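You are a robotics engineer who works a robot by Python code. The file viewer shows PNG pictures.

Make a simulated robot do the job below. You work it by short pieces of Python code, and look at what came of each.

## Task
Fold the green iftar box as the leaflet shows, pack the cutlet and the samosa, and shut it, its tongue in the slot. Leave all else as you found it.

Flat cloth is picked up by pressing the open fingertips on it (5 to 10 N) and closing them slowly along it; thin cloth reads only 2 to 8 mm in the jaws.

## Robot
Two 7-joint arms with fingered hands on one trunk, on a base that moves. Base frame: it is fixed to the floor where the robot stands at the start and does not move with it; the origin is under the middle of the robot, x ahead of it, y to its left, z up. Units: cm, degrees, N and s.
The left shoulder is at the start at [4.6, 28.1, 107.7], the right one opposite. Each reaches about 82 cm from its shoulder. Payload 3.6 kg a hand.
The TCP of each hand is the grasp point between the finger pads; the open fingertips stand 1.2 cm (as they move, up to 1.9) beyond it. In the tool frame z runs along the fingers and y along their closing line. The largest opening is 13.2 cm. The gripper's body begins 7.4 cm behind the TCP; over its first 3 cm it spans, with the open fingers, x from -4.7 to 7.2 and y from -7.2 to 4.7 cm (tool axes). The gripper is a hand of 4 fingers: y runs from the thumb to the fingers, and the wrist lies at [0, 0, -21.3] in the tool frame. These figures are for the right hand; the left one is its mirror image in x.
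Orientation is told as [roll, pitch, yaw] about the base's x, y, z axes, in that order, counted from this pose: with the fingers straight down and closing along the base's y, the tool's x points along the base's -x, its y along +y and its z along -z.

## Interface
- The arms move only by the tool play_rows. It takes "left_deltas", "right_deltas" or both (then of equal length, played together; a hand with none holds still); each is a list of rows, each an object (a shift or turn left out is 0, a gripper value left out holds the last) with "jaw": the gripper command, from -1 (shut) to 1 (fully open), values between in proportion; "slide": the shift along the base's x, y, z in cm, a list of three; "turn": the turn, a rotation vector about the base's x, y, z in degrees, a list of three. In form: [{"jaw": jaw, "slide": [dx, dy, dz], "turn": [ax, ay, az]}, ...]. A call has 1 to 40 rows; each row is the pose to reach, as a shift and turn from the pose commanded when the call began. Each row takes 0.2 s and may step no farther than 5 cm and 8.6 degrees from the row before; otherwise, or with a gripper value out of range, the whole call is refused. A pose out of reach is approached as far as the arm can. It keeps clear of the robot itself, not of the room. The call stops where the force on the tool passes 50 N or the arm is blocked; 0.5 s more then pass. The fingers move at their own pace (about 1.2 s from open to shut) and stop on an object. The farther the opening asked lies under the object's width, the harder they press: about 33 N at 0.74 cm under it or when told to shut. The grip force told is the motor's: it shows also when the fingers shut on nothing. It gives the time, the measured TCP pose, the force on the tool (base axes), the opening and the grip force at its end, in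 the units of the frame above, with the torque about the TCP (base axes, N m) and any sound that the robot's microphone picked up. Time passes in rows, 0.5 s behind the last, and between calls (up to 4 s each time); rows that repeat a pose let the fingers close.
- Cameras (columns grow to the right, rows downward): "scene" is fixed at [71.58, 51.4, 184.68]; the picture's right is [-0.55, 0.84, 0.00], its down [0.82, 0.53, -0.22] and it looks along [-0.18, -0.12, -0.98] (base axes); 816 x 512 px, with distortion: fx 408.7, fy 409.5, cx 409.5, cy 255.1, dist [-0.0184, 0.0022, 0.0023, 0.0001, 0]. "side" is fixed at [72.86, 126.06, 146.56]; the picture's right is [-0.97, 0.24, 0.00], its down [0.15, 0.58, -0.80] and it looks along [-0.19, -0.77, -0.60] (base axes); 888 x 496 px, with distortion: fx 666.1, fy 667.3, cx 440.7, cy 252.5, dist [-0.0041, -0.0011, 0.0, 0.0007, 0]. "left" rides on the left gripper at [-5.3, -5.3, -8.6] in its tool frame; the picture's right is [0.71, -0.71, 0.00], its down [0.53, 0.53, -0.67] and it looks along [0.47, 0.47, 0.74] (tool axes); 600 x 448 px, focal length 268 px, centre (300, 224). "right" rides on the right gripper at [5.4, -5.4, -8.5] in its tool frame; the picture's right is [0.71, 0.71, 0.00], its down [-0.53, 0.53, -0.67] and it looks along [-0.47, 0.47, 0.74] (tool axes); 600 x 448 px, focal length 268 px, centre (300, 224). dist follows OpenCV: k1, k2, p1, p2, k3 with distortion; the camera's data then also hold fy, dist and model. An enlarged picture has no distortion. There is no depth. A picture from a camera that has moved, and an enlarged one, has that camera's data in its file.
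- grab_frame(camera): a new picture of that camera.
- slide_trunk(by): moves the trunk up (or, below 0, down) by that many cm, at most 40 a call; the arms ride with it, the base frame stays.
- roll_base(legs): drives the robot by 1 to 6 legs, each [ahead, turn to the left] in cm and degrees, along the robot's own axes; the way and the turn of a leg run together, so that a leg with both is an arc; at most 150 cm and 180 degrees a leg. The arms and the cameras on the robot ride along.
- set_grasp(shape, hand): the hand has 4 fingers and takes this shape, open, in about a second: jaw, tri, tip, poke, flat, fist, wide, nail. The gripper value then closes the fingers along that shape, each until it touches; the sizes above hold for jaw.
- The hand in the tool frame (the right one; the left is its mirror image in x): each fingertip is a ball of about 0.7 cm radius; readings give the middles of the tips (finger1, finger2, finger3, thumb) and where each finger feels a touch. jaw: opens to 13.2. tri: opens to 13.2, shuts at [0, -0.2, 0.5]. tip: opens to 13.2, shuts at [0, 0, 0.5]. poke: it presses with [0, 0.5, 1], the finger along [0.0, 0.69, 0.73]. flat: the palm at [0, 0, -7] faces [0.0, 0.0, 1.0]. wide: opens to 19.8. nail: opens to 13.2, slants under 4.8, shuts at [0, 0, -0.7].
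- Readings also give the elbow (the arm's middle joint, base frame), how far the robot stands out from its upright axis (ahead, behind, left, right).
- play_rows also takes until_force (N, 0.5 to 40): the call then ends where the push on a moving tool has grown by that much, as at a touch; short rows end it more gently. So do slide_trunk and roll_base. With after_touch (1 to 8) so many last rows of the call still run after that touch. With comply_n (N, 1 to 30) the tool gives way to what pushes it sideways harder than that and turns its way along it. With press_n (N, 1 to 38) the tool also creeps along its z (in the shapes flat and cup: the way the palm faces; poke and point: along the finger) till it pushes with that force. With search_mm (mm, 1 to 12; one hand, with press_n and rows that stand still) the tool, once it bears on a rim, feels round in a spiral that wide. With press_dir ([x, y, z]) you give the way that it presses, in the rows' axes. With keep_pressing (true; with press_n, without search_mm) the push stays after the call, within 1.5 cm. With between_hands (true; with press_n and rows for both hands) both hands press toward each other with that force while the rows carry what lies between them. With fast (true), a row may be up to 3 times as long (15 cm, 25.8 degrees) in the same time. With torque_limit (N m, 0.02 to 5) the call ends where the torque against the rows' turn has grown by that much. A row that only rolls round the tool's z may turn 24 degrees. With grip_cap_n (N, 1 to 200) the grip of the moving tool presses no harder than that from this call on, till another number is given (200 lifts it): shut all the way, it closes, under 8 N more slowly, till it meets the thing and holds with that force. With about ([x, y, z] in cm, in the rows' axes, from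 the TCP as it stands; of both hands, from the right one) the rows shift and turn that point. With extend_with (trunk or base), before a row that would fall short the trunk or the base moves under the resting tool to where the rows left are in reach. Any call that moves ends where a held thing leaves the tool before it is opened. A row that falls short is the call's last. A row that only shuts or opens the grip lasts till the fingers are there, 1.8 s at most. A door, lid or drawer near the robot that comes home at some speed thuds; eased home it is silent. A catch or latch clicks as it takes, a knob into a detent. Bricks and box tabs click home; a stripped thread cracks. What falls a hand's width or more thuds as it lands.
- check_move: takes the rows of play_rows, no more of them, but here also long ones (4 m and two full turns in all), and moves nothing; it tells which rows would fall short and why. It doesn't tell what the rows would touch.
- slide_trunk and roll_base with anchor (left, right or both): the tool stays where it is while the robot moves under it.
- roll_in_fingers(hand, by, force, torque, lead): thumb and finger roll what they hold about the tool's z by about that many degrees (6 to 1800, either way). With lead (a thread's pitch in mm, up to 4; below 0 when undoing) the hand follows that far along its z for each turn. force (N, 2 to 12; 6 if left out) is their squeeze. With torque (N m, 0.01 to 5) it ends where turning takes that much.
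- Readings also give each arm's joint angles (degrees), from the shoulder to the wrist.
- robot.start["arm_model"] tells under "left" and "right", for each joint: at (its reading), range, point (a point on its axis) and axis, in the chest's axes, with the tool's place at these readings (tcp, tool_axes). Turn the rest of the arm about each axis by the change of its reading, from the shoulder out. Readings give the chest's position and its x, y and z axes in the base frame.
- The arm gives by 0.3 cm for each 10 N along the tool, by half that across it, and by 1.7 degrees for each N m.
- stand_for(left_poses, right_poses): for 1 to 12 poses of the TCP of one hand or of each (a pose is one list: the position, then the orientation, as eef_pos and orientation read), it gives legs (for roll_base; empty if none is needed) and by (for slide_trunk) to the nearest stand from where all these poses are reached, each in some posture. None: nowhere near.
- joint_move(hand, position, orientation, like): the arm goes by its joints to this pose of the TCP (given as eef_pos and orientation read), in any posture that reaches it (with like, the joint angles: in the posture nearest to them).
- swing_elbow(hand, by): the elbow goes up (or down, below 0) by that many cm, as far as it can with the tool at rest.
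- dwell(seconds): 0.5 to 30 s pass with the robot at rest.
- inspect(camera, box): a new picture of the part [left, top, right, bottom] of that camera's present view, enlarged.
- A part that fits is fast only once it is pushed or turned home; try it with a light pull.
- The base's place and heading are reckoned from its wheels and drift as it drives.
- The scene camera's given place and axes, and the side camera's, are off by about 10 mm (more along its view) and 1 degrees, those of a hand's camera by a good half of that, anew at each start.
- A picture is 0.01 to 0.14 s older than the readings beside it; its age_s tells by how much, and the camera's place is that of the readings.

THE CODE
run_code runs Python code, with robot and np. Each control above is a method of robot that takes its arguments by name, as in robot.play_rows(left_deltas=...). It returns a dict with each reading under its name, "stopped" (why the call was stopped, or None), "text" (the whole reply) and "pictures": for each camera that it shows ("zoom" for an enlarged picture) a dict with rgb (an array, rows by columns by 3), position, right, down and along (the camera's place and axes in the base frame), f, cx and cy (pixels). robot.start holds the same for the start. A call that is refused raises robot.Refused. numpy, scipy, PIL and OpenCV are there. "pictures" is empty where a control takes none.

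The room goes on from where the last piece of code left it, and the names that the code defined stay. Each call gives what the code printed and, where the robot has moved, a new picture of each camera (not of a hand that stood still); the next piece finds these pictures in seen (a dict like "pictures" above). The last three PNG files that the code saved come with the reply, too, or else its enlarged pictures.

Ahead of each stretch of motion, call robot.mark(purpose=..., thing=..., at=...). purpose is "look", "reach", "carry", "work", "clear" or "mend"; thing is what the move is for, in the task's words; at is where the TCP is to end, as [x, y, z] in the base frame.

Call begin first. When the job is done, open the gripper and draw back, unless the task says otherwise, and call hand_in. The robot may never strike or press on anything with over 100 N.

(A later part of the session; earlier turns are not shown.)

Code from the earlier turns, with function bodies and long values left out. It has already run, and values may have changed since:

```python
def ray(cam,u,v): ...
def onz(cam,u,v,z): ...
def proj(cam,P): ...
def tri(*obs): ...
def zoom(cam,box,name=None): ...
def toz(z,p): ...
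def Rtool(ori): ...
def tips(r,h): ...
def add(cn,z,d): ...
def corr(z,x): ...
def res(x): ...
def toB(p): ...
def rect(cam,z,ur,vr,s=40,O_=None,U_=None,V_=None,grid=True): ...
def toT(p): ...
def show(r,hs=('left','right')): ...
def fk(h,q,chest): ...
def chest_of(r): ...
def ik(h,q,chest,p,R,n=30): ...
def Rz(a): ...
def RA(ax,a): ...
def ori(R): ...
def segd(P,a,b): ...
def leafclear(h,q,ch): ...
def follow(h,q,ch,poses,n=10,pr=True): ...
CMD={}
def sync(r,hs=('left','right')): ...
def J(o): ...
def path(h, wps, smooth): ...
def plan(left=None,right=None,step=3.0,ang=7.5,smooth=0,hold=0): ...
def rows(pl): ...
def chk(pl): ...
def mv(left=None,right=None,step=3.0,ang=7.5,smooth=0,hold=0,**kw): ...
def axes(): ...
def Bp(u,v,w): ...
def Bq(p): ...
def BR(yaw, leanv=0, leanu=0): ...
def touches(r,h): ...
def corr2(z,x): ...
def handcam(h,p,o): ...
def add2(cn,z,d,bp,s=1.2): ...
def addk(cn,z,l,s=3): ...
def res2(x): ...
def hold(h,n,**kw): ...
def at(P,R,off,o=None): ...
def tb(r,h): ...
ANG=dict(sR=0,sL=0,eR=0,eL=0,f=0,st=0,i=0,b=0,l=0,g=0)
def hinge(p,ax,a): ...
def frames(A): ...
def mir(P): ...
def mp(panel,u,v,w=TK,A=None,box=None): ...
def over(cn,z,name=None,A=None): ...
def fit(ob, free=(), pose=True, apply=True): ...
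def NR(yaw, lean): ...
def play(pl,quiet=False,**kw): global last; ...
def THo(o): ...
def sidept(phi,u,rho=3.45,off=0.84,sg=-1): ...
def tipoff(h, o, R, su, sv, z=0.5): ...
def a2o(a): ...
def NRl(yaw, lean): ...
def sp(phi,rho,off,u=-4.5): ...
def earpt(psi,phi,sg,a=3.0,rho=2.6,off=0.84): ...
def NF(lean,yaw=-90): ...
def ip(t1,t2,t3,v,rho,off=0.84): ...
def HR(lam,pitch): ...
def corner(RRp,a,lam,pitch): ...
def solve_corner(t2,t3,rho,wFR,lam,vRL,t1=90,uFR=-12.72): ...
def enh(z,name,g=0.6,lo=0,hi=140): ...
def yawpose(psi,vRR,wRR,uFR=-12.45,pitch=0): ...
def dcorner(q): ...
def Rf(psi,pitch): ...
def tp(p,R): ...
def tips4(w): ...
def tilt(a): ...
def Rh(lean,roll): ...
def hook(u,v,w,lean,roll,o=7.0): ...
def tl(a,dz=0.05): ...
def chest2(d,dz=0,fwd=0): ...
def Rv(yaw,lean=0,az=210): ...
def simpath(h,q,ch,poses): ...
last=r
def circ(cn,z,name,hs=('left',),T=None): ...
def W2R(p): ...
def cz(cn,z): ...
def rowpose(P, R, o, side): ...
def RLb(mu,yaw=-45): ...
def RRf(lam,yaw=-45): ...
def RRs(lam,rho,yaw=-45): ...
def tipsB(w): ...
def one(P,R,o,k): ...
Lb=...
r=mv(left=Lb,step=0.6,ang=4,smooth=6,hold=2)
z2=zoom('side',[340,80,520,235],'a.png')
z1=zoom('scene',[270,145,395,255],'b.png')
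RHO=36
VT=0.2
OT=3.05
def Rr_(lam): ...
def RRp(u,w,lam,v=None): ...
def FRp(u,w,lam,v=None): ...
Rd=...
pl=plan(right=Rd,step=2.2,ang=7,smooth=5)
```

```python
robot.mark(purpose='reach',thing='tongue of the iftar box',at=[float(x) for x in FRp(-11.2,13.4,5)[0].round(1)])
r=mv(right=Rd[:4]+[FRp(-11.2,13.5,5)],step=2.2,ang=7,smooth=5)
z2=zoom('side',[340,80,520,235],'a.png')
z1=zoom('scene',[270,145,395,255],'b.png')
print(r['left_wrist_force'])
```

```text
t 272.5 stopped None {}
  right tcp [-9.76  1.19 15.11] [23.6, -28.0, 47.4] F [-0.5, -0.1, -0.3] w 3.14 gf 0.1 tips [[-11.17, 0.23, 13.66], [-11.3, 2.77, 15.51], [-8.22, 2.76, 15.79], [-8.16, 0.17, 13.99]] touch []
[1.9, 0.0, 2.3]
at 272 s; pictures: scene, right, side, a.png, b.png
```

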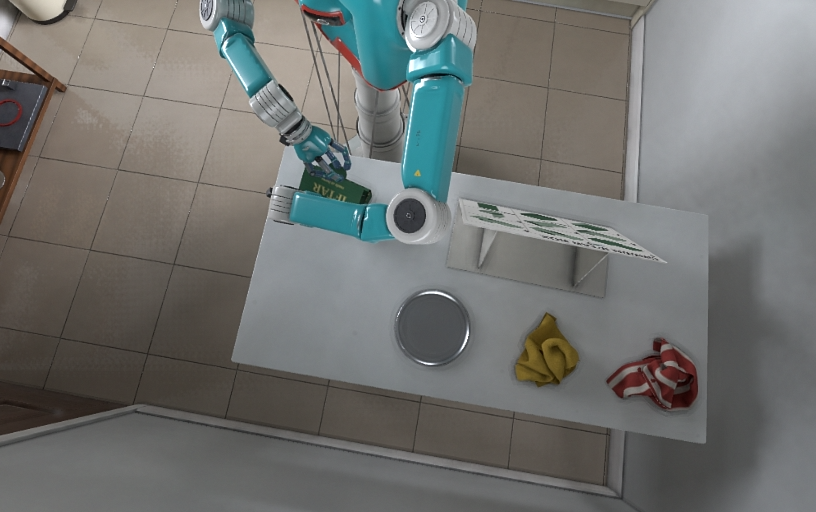

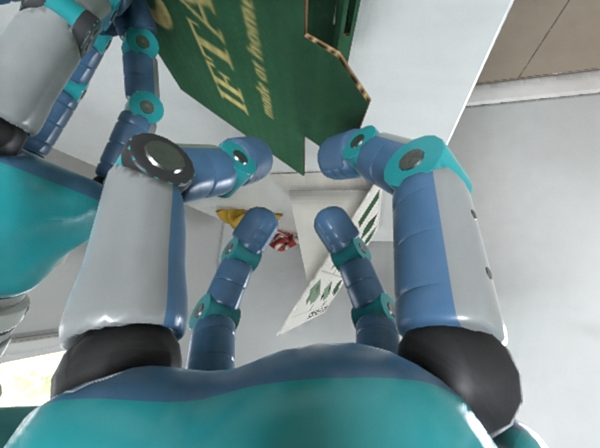

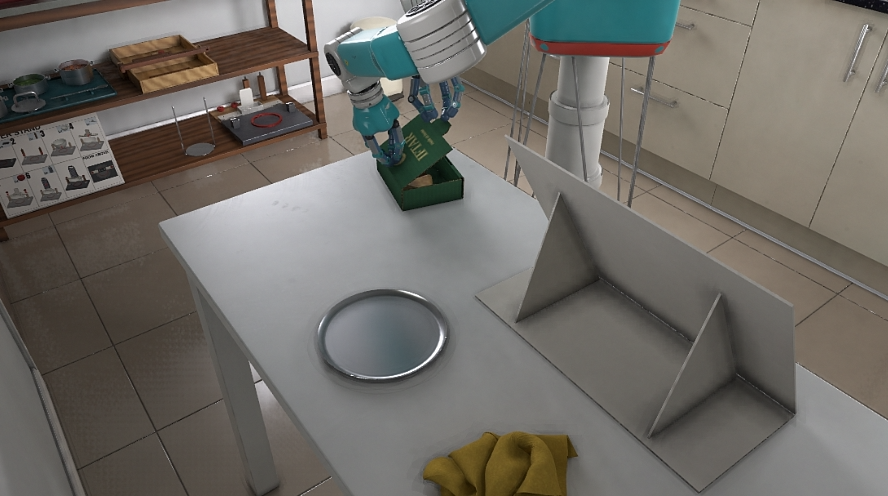

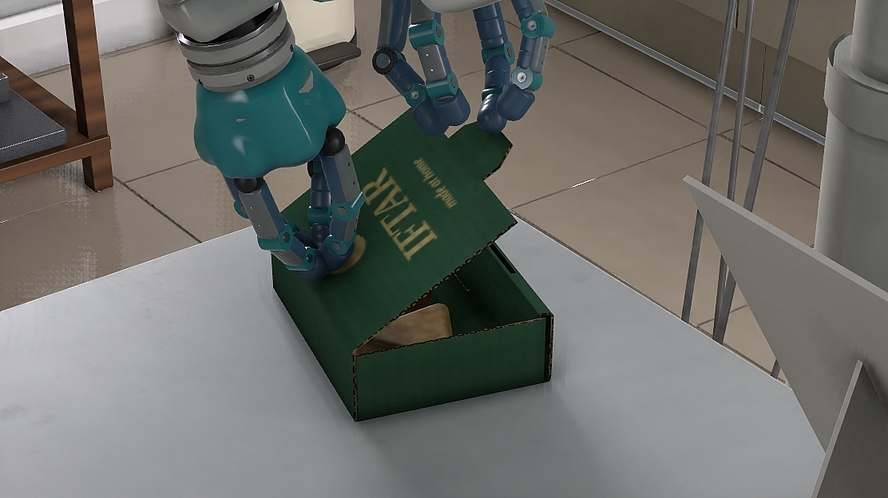

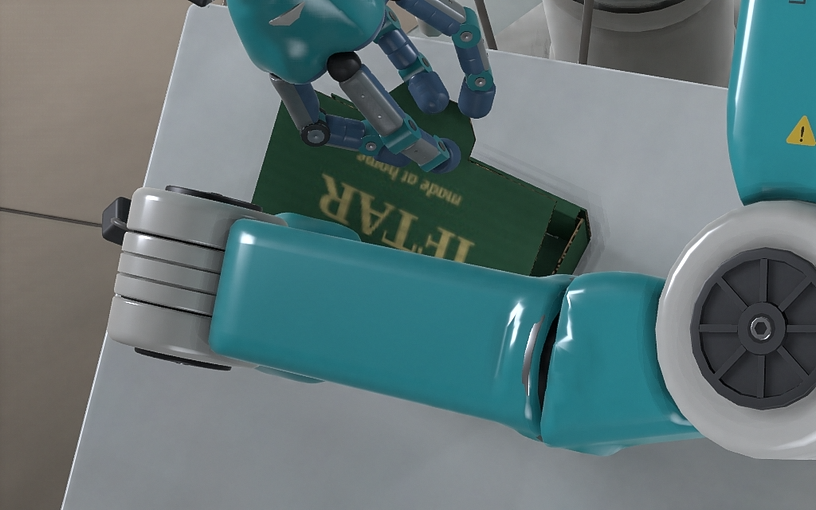

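```python
fit([('scene',z1,{('l',16.33,8.1,0):(555,201),('l',16.33,2.8,0):(469,161),('f',-16.25,8.2,0.05):(587,210)}),
     ('side',z2,{('l',16.33,2.8,0):(484,180),('l',16.33,8.1,0):(514,221),'sLb':(358,355),'sLf':(545,317),('l',4.73,8.1,0):(353,351),('b',4.73,-8.1,0):(273,224)})],free=('b','l'))
U,V=axes()
pl0,Rl0=CMD['left']
Rd=[FRp(-10.8,12.7,5),FRp(-12.1,10.4,5),FRp(-12.9,8.2,5),FRp(-13.3,6.0,5)]
Ld=[(pl0,Rl0,None),(pl0,Rl0,None),rowpose((0.2,-0.3,6.7),RLb(16),0,-1),rowpose((1.6,-0.3,5.5),RLb(16),0,-1)]
robot.mark(purpose='work',thing='lid and tongue of the iftar box',at=[float(x) for x in Rd[-1][0].round(1)])
r=mv(left=Ld,right=Rd,step=0.9,ang=5,smooth=6)
z2=zoom('side',[360,110,500,225],'a.png')
```

```text
pose [55.25 16.28] 6.5 {'b': 89.7, 'l': 57.6} res [ 0.05  0.03 -0.05 -0.04  0.02  0.02 -0.04 -0.04  0.17 -0.   -0.05  0.02
  0.1   0.08 -0.02 -0.04 -0.1  -0.15]
t 275.0 stopped None {}
  left tcp [ 2.11 -0.34  5.7 ] [-11.4, 11.5, -39.6] F [-0.4, -0.3, -1.1] w 0.0 gf 20.1 tips [[2.3, -0.74, 5.02], [2.43, 0.14, 5.03], [1.57, 0.0, 5.17], [1.69, -0.64, 5.4]] touch []
  right tcp [-11.9    1.17   7.4 ] [23.5, -28.5, 47.4] F [0.7, 1.6, 0.0] w 3.14 gf 0.1 tips [[-13.29, 0.22, 5.94], [-13.46, 2.75, 7.79], [-10.38, 2.76, 8.1], [-10.29, 0.17, 6.29]] touch [[-12.86, 0.42, 5.25], None, None, None]
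at 275 s; pictures: scene, right, left, side, a.png
```

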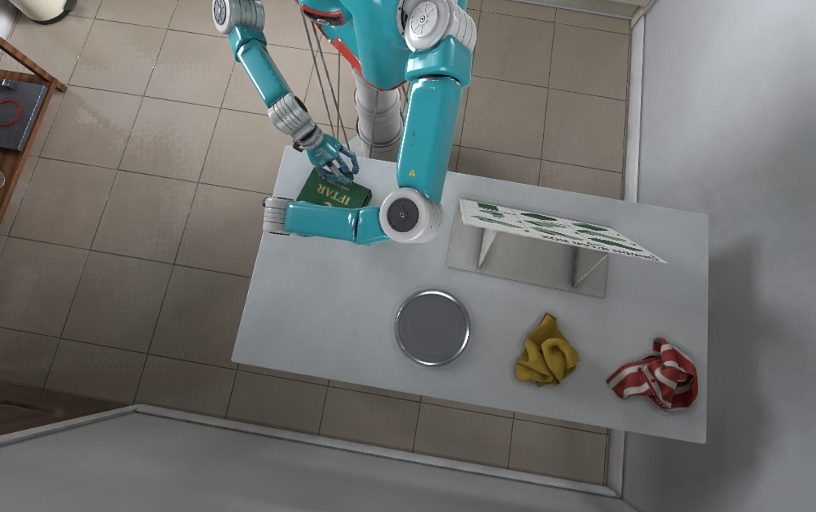

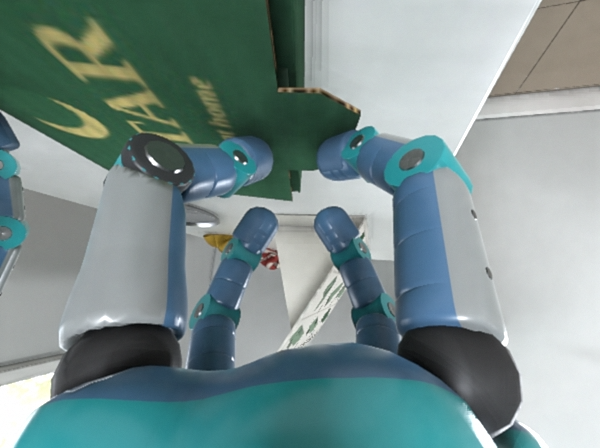

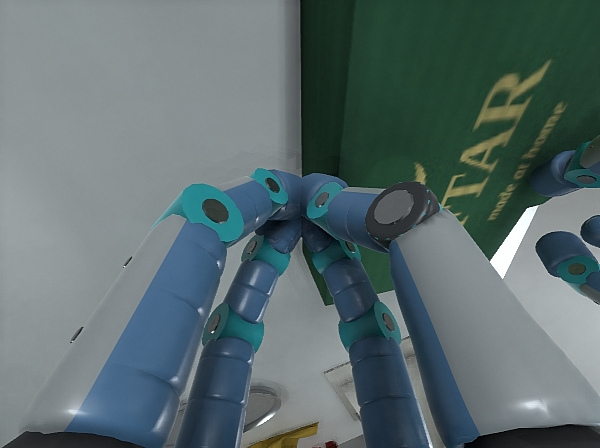

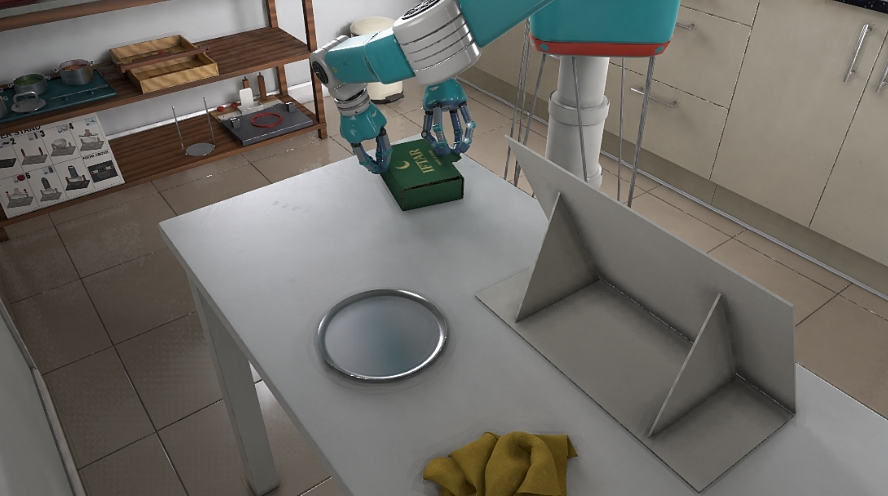

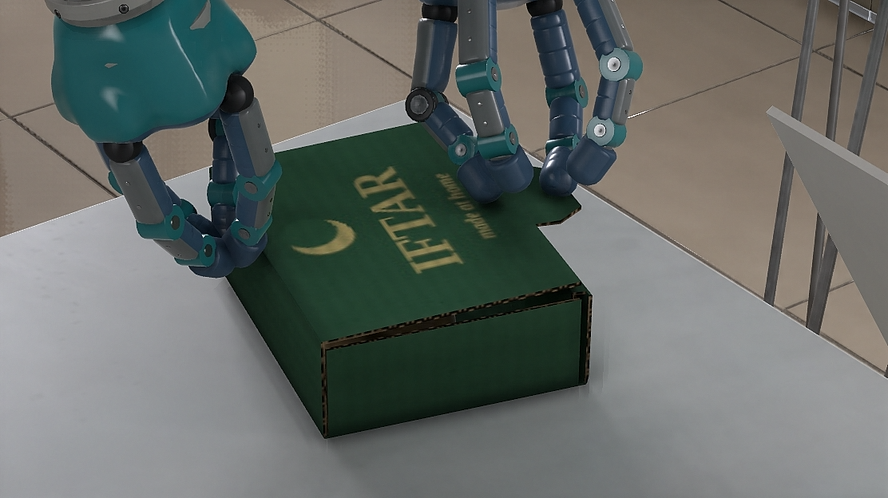

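```python
z3=zoom('side',[385,150,475,215],'a.png')
z1=zoom('scene',[285,155,385,215],'b.png')
zr=zoom('right',[220,20,400,160]);enh(zr,'c.png',0.9,0,230)
```

```text
at 275 s; pictures: a.png, b.png, c.png
```

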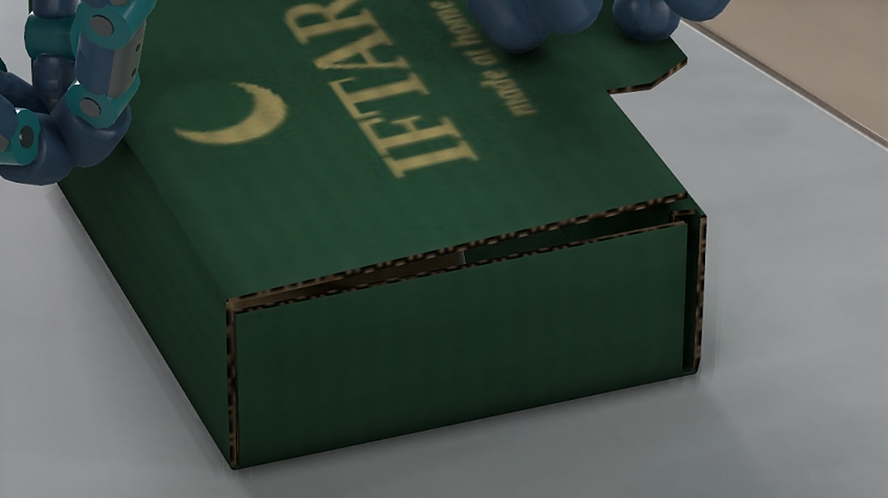

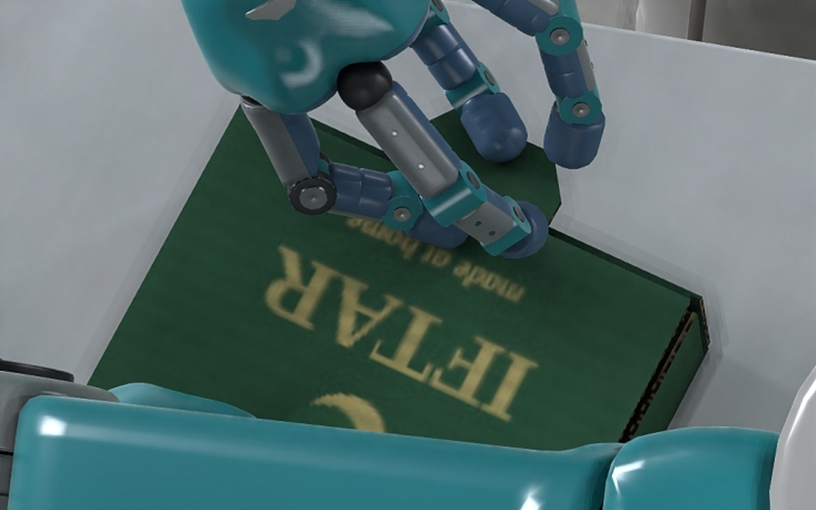

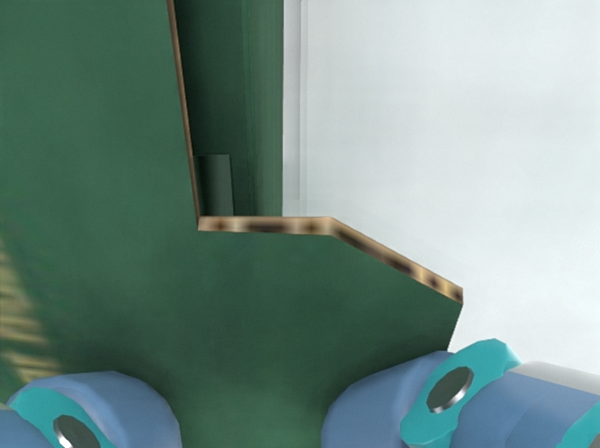

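```python
ANG.update(l=87,g=8)
fit([('scene',z1,{('l',16.33,8.1,0):(691,296),('l',16.33,2.8,0):(553,228),('f',-16.25,8.2,0.05):(703,296)}),
     ('side',z3,{('l',16.33,2.8,0):(609,90),('l',16.33,8.1,0.12):(687,196),'sLb':(238,313),'sLf':(684,222),('l',4.73,8.1,0.12):(231,301),('base',0.1,8.1,0.0):(235,467),('base',-11.85,8.1,0.0):(696,373),('g',18.9,1.8,0.0):(687,58)})],free=('b','l','g','sL'))
U,V=axes()
for k in (('l',4.73,0,0.12),('l',16.33,0,0.12),('g',18.9,0,0.12)): print(Bq(mp(*k)).round(2))
print(Bq(tips(last,'left')).round(2).tolist(),Bq(tips(last,'right')).round(2).tolist())
over('right',zr,'c.png');circ('side',z3,'a.png',('left','right'))
```

```text
pose [55.31 16.26] 6.75 {'b': 90.6, 'l': 87.3, 'g': 5.3, 'sL': 85.7} res [-0.02  0.04 -0.3   0.04 -0.09  0.04  0.01 -0.02  0.08 -0.   -0.04 -0.03
  0.1   0.   -0.01 -0.    0.01  0.09  0.04  0.06  0.09  0.  ]
[0.05 0.   4.78]
[-11.55  -0.     5.19]
[-14.11  -0.     5.04]
[[2.24, -0.72, 5.02], [2.38, 0.16, 5.03], [1.51, 0.03, 5.17], [1.63, -0.62, 5.4]] [[-13.35, 0.3, 5.94], [-13.5, 2.83, 7.79], [-10.42, 2.83, 8.1], [-10.35, 0.24, 6.29]]
at 275 s; pictures: c.png, a.png
```

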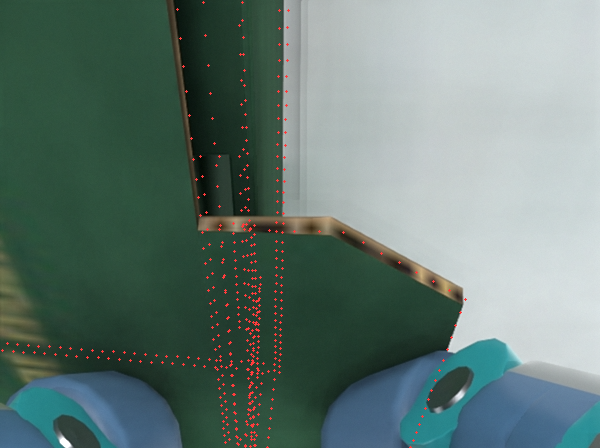

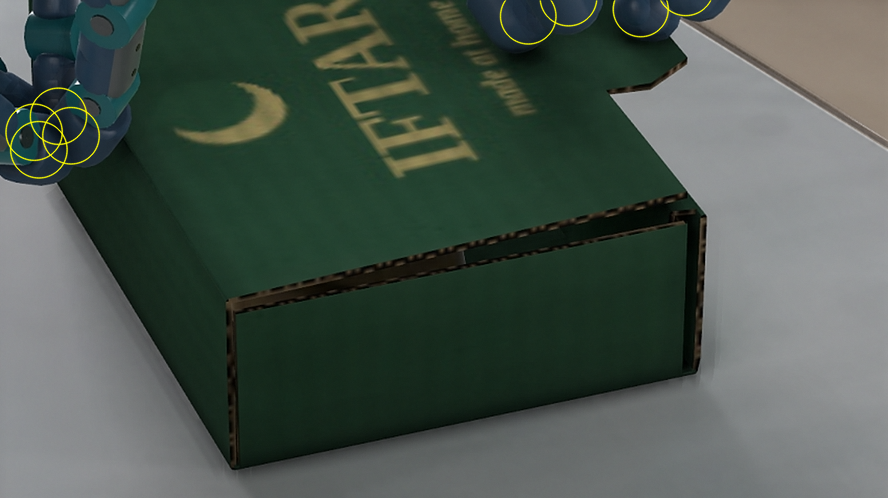

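```python
w=rowpose((0.62,-0.3,5.85),RLb(16),0,-1)
robot.mark(purpose='reach',thing='rear edge of the iftar box',at=[float(x) for x in w[0].round(1)])
r=mv(left=[rowpose((1.2,-0.3,5.9),RLb(16),0,-1),w],step=0.8)
r=hold('left',6)
z3=zoom('side',[385,150,475,215],'a.png')
zr=zoom('right',[220,20,400,160]);enh(zr,'c.png',0.9,0,230)
```

```text
t 275.9 stopped None {}
  left tcp [ 1.32 -0.21  6.3 ] [-11.6, 11.0, -39.5] F [-0.7, -0.3, -1.0] w 0.0 gf 20.2 tips [[1.5, -0.61, 5.62], [1.64, 0.27, 5.62], [0.77, 0.14, 5.77], [0.89, -0.5, 6.0]] touch []
t 276.9 stopped None {'left_mean force': [0.52, 0.33, 2.77], 'right_mean force': [0.01, -0.15, 0.61]}
  left tcp [ 1.33 -0.22  5.83] [-11.6, 10.8, -39.6] F [0.0, 1.4, 10.0] w 0.0 gf 19.9 tips [[1.52, -0.62, 5.16], [1.66, 0.26, 5.15], [0.79, 0.13, 5.29], [0.91, -0.52, 5.53]] touch []
at 277 s; pictures: scene, left, side, a.png, c.png
```

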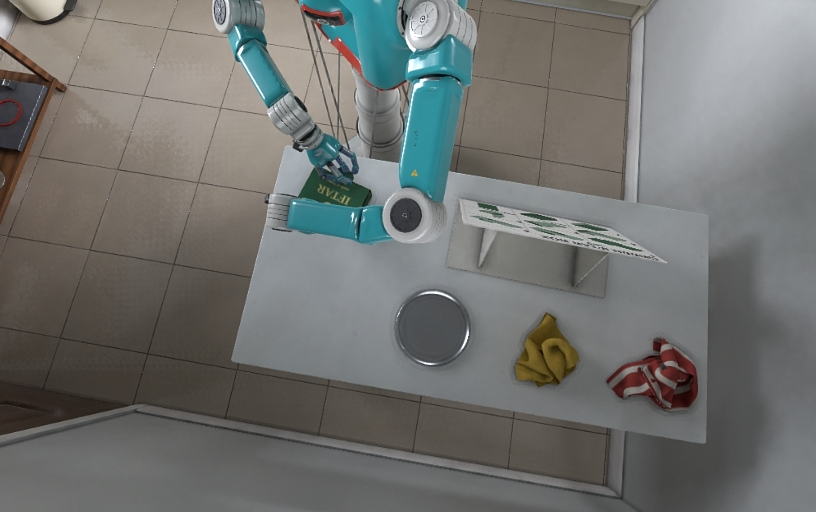

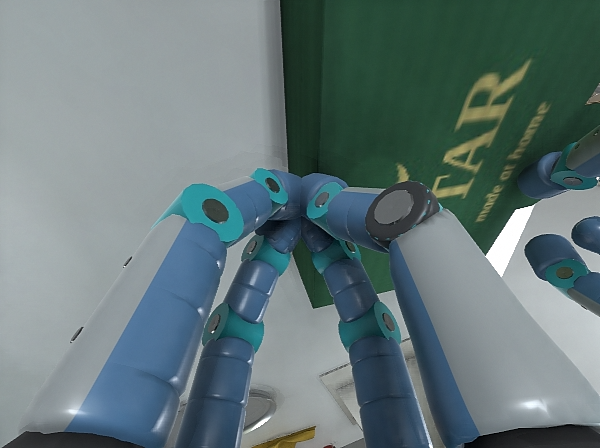

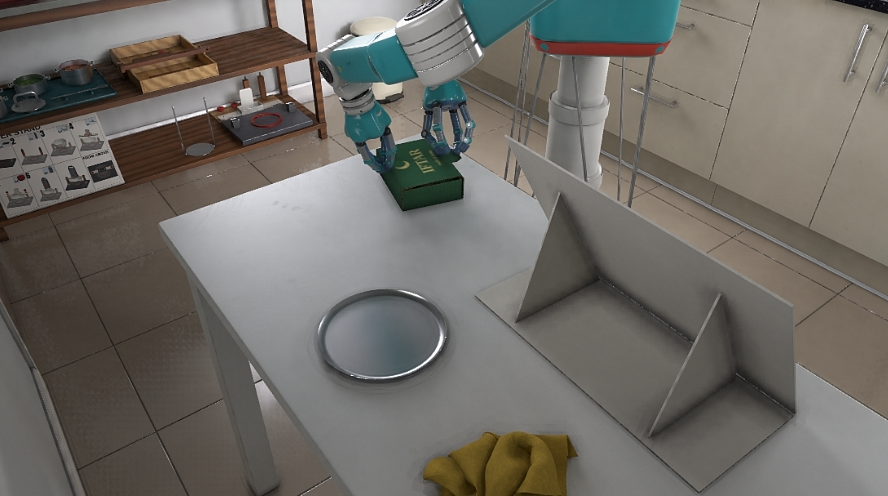

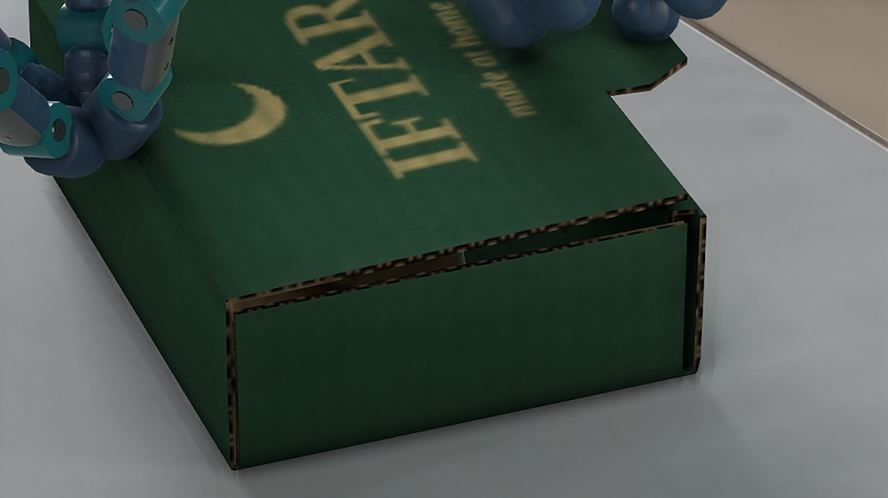

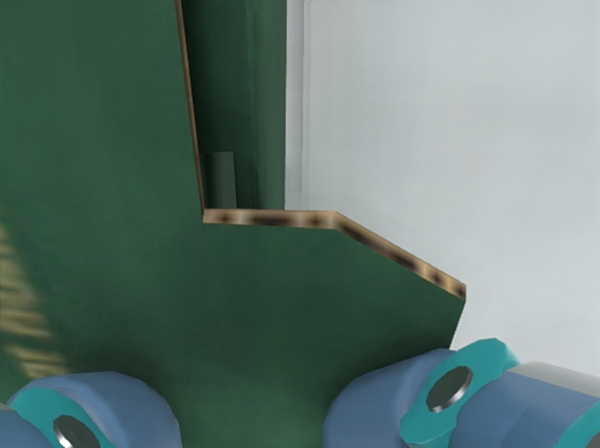

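```python
HH=np.array([0.05,4.78]);RE=0.85;SS=3.09
def tuck(al,gp,d2,gap=0.03,v=None):
    a=np.radians(al);g=np.radians(gp)
    T=HH+11.6*np.array([-np.cos(a),np.sin(a)]);t=np.array([-np.cos(g),-np.sin(g)]);n=np.array([-np.sin(g),np.cos(g)])
    F=T+d2*t+RE*n;e=np.array([np.cos(a),-np.sin(a)]);m=np.array([np.sin(a),np.cos(a)])
    dn=RE+gap-(F-T)@m;dl=np.sqrt(SS**2-dn**2);Rr=F+dn*m+dl*e
    lam=np.degrees(np.arctan2(*(Rr-F)[::-1]))
    return FRp(F[0],F[1],lam,v),dict(F=F.round(2),R=Rr.round(2),lam=round(lam,1),d1=round((Rr-T)@e,2),tip=(T+2.58*t).round(2),clr=round(float(-(np.array([-11.97,4.68])-T)@n),2))
seq=[(1.5,15,1.75),(2.5,35,1.6),(5.5,55,1.4),(9.5,68,1.25),(13,74,1.15),(13,84,1.1),(9,87,1.1)]
for s in seq: print(s,tuck(*s)[1])
pl=plan(right=[tuck(*s)[0] for s in seq],step=0.5,ang=4);chk(pl)
```

```text
(1.5, 15, 1.75) {'F': array([-13.46,   5.45]), 'R': array([-10.4 ,   5.93]), 'lam': np.float64(9.0), 'd1': np.float64(1.12), 'tip': array([-14.04,   4.42]), 'clr': 0.28}
(2.5, 35, 1.6) {'F': array([-13.34,   5.06]), 'R': array([-10.43,   6.12]), 'lam': np.float64(19.9), 'd1': np.float64(1.07), 'tip': array([-13.65,   3.81]), 'clr': 0.25}
(5.5, 55, 1.4) {'F': array([-13.  ,   5.23]), 'R': array([-10.25,   6.66]), 'lam': np.float64(27.4), 'd1': np.float64(1.16), 'tip': array([-12.98,   3.78]), 'clr': 0.31}
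(9.5, 68, 1.25) {'F': array([-12.65,   5.85]), 'R': array([-9.94,  7.34]), 'lam': np.float64(28.8), 'd1': np.float64(1.32), 'tip': array([-12.36,   4.3 ]), 'clr': 0.22}
(13, 74, 1.15) {'F': array([-12.39,   6.52]), 'R': array([-9.63,  7.92]), 'lam': np.float64(26.9), 'd1': np.float64(1.46), 'tip': array([-11.96,   4.91]), 'clr': 0.06}
(13, 84, 1.1) {'F': array([-12.21,   6.38]), 'R': array([-9.52,  7.89]), 'lam': np.float64(29.2), 'd1': np.float64(1.58), 'tip': array([-11.52,   4.82]), 'clr': -0.43}
(9, 87, 1.1) {'F': array([-12.31,   5.54]), 'R': array([-9.72,  7.22]), 'lam': np.float64(32.9), 'd1': np.float64(1.57), 'tip': array([-11.54,   4.02]), 'clr': -0.46}
rows 11 every row is in reach
right fingertips at the last pose, as now bent (base frame): [[43.2, 15.0, 83.4], [41.9, 17.4, 85.0], [44.5, 17.6, 86.7], [45.7, 15.3, 85.2]]
right model q [ 38.  -2. -77.  89.  24. -49. -77.] elb [ 25. -24. 100.] leaf [69.4 44.1 29.9] err 0.0
at 277 s; pictures: scene, side
```

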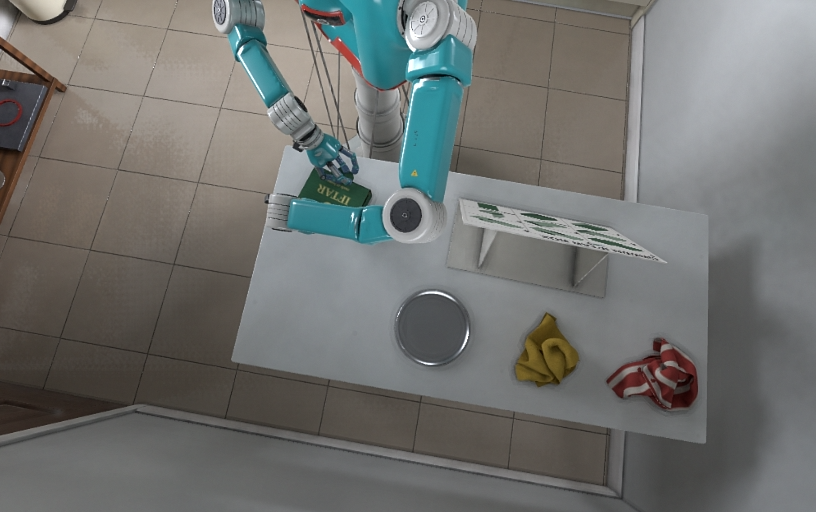

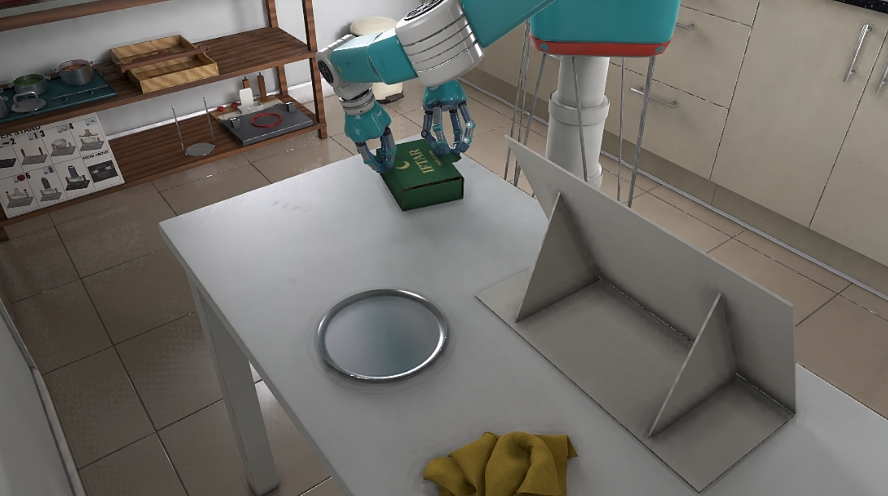

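```python
robot.mark(purpose='work',thing='tongue of the iftar box',at=[float(x) for x in tuck(9,87,1.1)[0][0].round(1)])
r=mv(right=[tuck(*s)[0] for s in seq[:4]],step=0.45,ang=3.5,smooth=5)
print(r['left_wrist_force'])
z3=zoom('side',[385,130,485,215],'a.png')
zr=zoom('right',[200,0,420,190]);enh(zr,'c.png',0.8,0,230)
```

```text
t 279.0 stopped None {}
  right tcp [-11.83   1.07   7.73] [2.2, -45.0, 60.1] F [0.6, 1.3, 0.6] w 3.16 gf 0.1 tips [[-12.55, 0.06, 5.72], [-13.4, 2.65, 7.48], [-10.7, 2.63, 9.0], [-9.91, 0.05, 7.35]] touch []
[1.6, 1.1, 7.2]
at 279 s; pictures: scene, right, side, a.png, c.png
```

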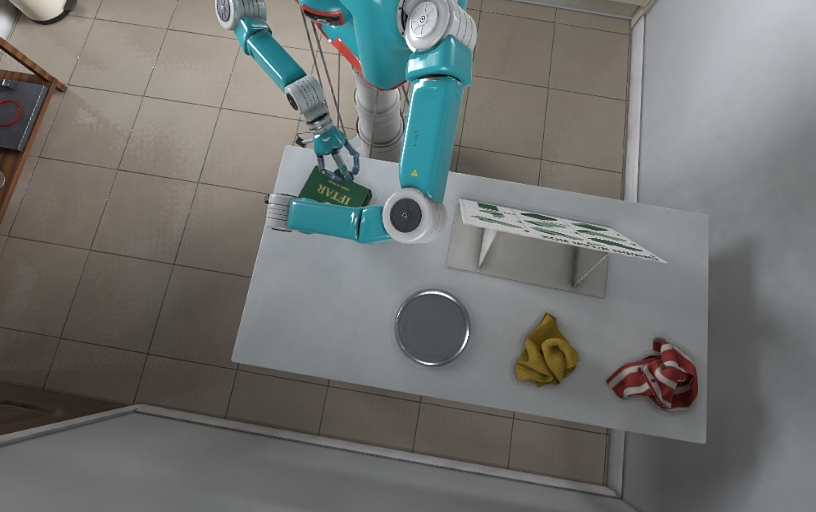

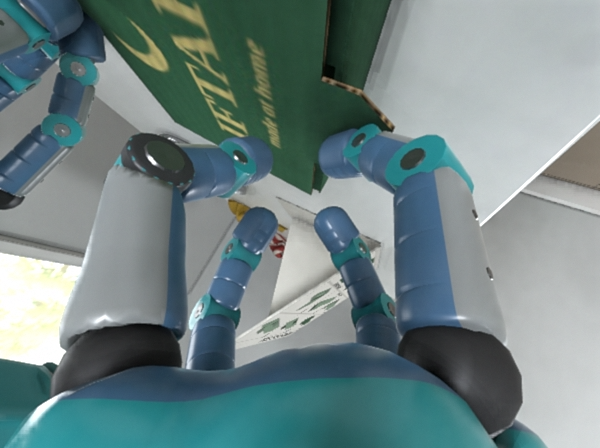

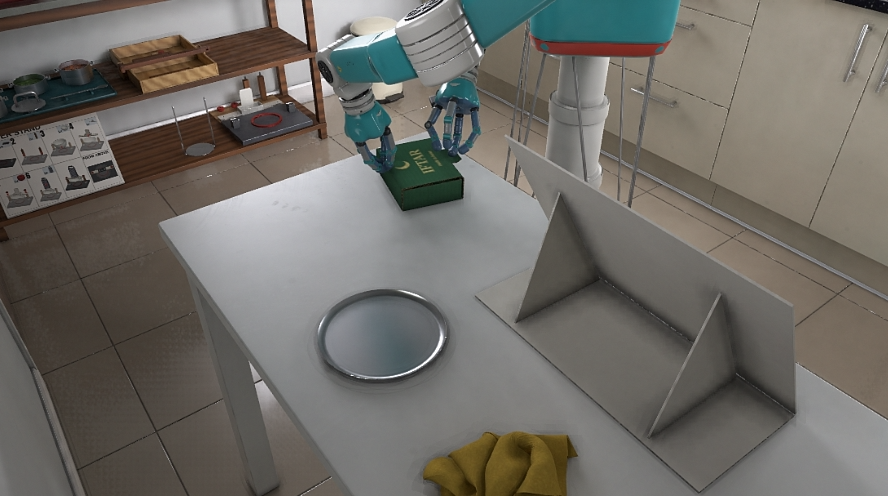

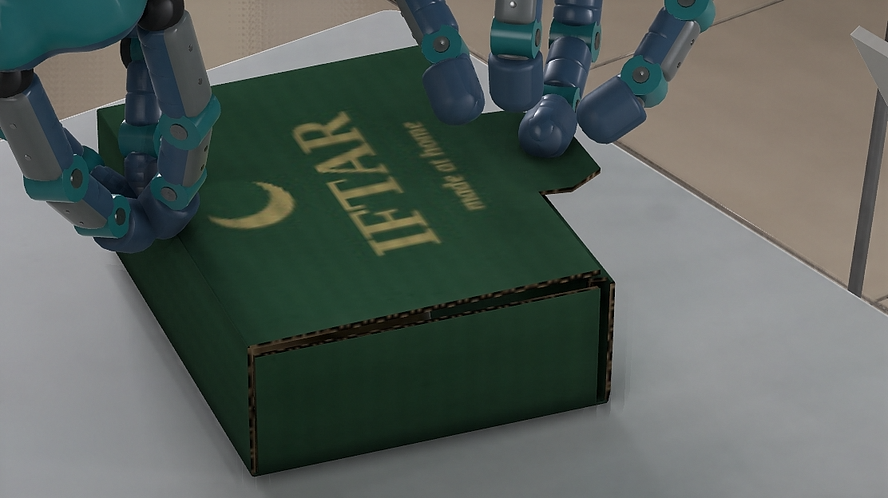

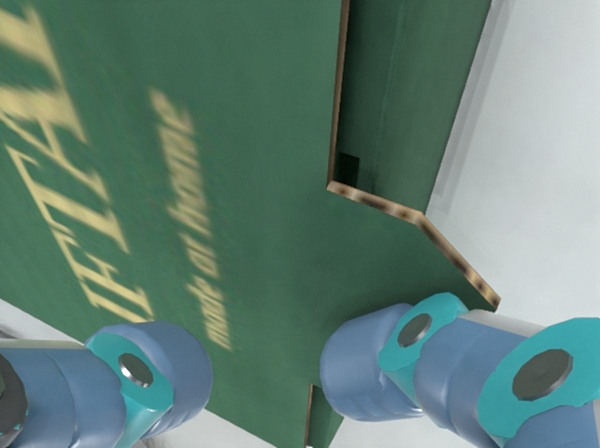

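```python
OT=3.9;SS=2*(OT/2+0.67)/2**.5
from scipy.optimize import brentq
def clr(al,gp):
    a=np.radians(al);g=np.radians(gp);T=HH+11.6*np.array([-np.cos(a),np.sin(a)]);n=np.array([-np.sin(g),np.cos(g)])
    return min(float(-(np.array(c)-T)@n) for c in((-12.0,4.55),(-11.89,4.67)))
seq=[(1.5,10,1.9)]
for gp,d2 in ((28,1.95),(42,1.95),(54,1.95),(63,1.95),(69,2.0)):
    al=brentq(lambda a:clr(a,gp)-0.07,-2,12);seq.append((round(max(al,0.3),1),gp,d2))
seq+=[(10,72.5,1.9),(13.3,74,1.8),(13.3,84,1.75)]
for s in seq: print(s,round(clr(*s[:2]),2),tuck(*s,gap=0.15)[1])
pl=plan(right=[tuck(*s,gap=0.15)[0] for s in seq],step=0.5,ang=4);chk(pl)
```

```text
(1.5, 10, 1.9) 0.35 {'F': array([-13.56,   5.59]), 'R': array([-9.89,  6.04]), 'lam': np.float64(7.0), 'd1': np.float64(1.63), 'tip': array([-14.09,   4.64]), 'clr': 0.32}
(0.7, 28, 1.95) 0.06 {'F': array([-13.67,   4.76]), 'R': array([-10.15,   5.9 ]), 'lam': np.float64(18.0), 'd1': np.float64(1.39), 'tip': array([-13.83,   3.71]), 'clr': 0.02}
(1.5, 42, 1.95) 0.08 {'F': array([-13.56,   4.41]), 'R': array([-10.24,   6.05]), 'lam': np.float64(26.3), 'd1': np.float64(1.28), 'tip': array([-13.46,   3.36]), 'clr': 0.02}
(2.6, 54, 1.95) 0.07 {'F': array([-13.37,   4.23]), 'R': array([-10.27,   6.25]), 'lam': np.float64(33.1), 'd1': np.float64(1.23), 'tip': array([-13.05,   3.22]), 'clr': 0.02}
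(4.3, 63, 1.95) 0.07 {'F': array([-13.16,   4.3 ]), 'R': array([-10.22,   6.56]), 'lam': np.float64(37.5), 'd1': np.float64(1.22), 'tip': array([-12.69,   3.35]), 'clr': 0.04}
(6.6, 69, 2.0) 0.07 {'F': array([-12.98,   4.55]), 'R': array([-10.18,   6.97]), 'lam': np.float64(40.8), 'd1': np.float64(1.19), 'tip': array([-12.4,   3.7]), 'clr': 0.05}
(10, 72.5, 1.9) 0.08 {'F': array([-12.76,   5.24]), 'R': array([-9.85,  7.54]), 'lam': np.float64(38.4), 'd1': np.float64(1.37), 'tip': array([-12.15,   4.33]), 'clr': 0.07}
(13.3, 74, 1.8) 0.07 {'F': array([-12.55,   5.95]), 'R': array([-9.51,  8.07]), 'lam': np.float64(34.8), 'd1': np.float64(1.54), 'tip': array([-11.95,   4.97]), 'clr': 0.06}
(13.3, 84, 1.75) -0.45 {'F': array([-12.27,   5.8 ]), 'R': array([-9.3 ,  8.02]), 'lam': np.float64(36.8), 'd1': np.float64(1.75), 'tip': array([-11.51,   4.88]), 'clr': -0.44}
rows 18 every row is in reach
right fingertips at the last pose, as now bent (base frame): [[43.2, 15.2, 84.0], [41.8, 17.7, 85.5], [44.3, 18.0, 87.4], [45.7, 15.6, 86.0]]
right model q [ 38.  -1. -78.  91.  19. -48. -75.] elb [ 25. -25. 100.] leaf [69.3 43.9 29.6] err 0.01
at 279 s; pictures: scene, side
```

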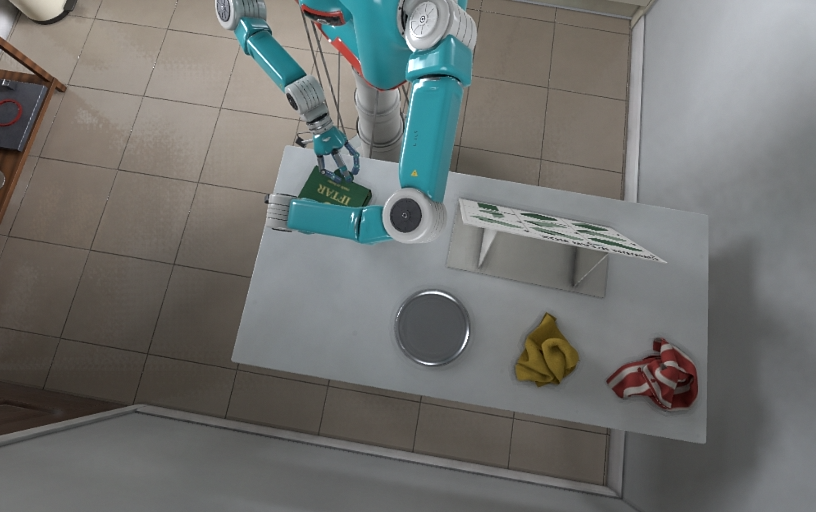

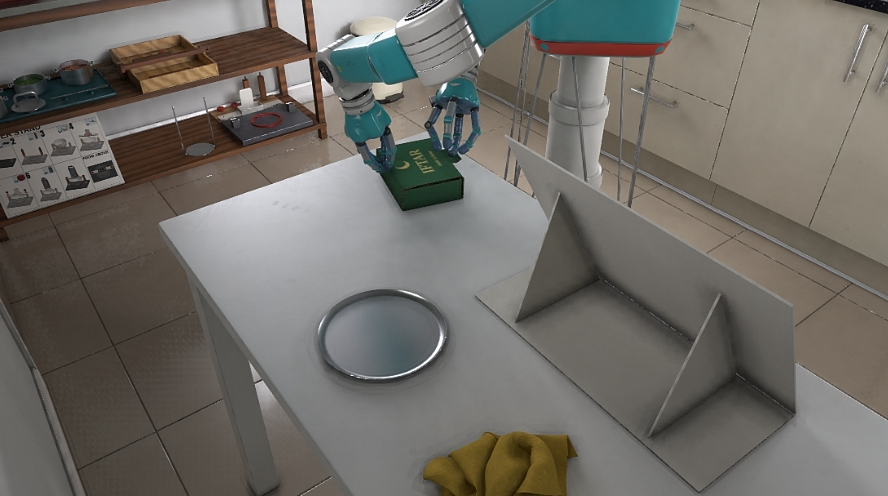

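```python
def tk(s,lmin=30,gap=0.15):
    w,d=tuck(*s,gap=gap);return FRp(d['F'][0],d['F'][1],max(d['lam'],lmin))
r=mv(right=[FRp(-13.45,5.75,29)]+[tk(s) for s in seq[1:6]],step=0.4,ang=3.5,smooth=5)
print(r['left_wrist_force'])
z3=zoom('side',[385,130,485,215],'a.png')
zr=zoom('right',[200,0,420,190]);enh(zr,'c.png',0.8,0,230)
```

```text
t 281.3 stopped None {}
  right tcp [-12.78   1.4    6.94] [-13.9, -50.9, 72.4] F [-2.0, 0.1, 2.0] w 3.96 gf 0.1 tips [[-13.2, 0.13, 4.53], [-14.59, 3.21, 6.27], [-11.8, 3.17, 8.65], [-10.42, 0.17, 7.04]] touch [[-12.49, 0.42, 4.22], None, None, None]
[1.0, 0.0, 6.0]
at 281 s; pictures: scene, right, side, a.png, c.png
```

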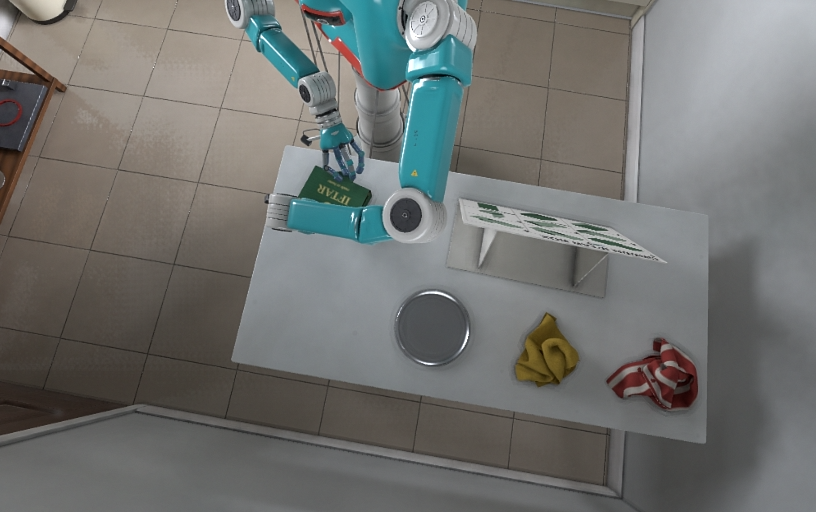

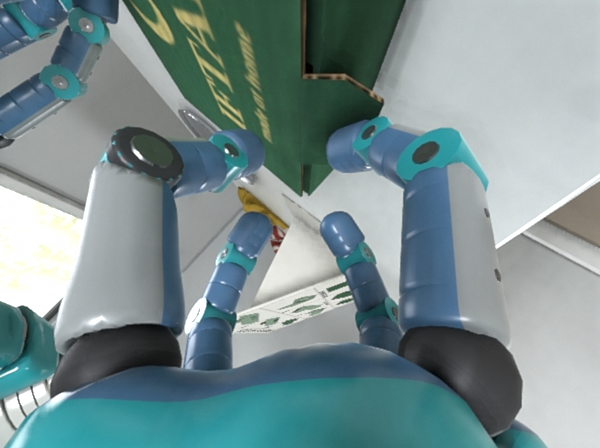

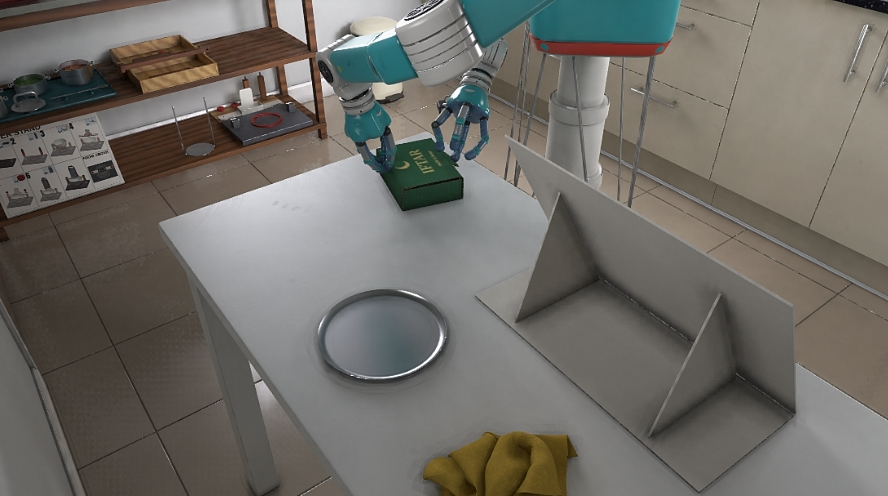

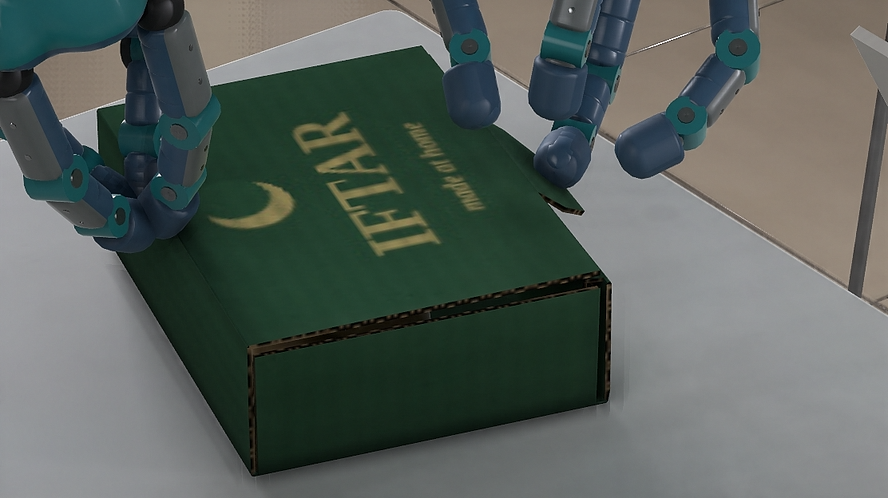

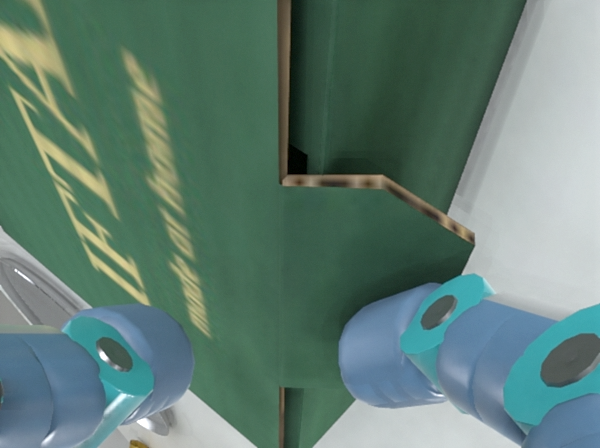

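```python
def rel(steps,hold=0,**kw):
    p0,R0=CMD['right'];off=np.array([OT/2+0.67,0,0.5]);F0=p0+R0@off;w=[]
    for s in steps:
        du,dw=s[:2];dl=s[2] if len(s)>2 else 0
        R=RA(-V,dl)@R0;w.append((F0+du*U+np.array([0,0,dw])-R@off,R,None))
    return mv(right=w,hold=hold,**kw)
r=rel([(0.28,0.02),(0.47,0.32),(0.58,0.85)],step=0.18,ang=2)
print(r['left_wrist_force'])
z3=zoom('side',[385,130,485,215],'a.png')
zr=zoom('right',[200,0,420,190]);enh(zr,'c.png',0.8,0,230)
```

```text
t 283.2 stopped None {}
  right tcp [-11.95   1.43   7.76] [-13.9, -50.9, 72.4] F [-0.2, -0.3, 0.5] w 3.92 gf 0.1 tips [[-12.41, 0.23, 5.52], [-13.76, 3.24, 7.09], [-10.97, 3.2, 9.47], [-9.59, 0.2, 7.86]] touch []
[1.1, 0.1, 5.8]
at 283 s; pictures: scene, right, side, a.png, c.png
```

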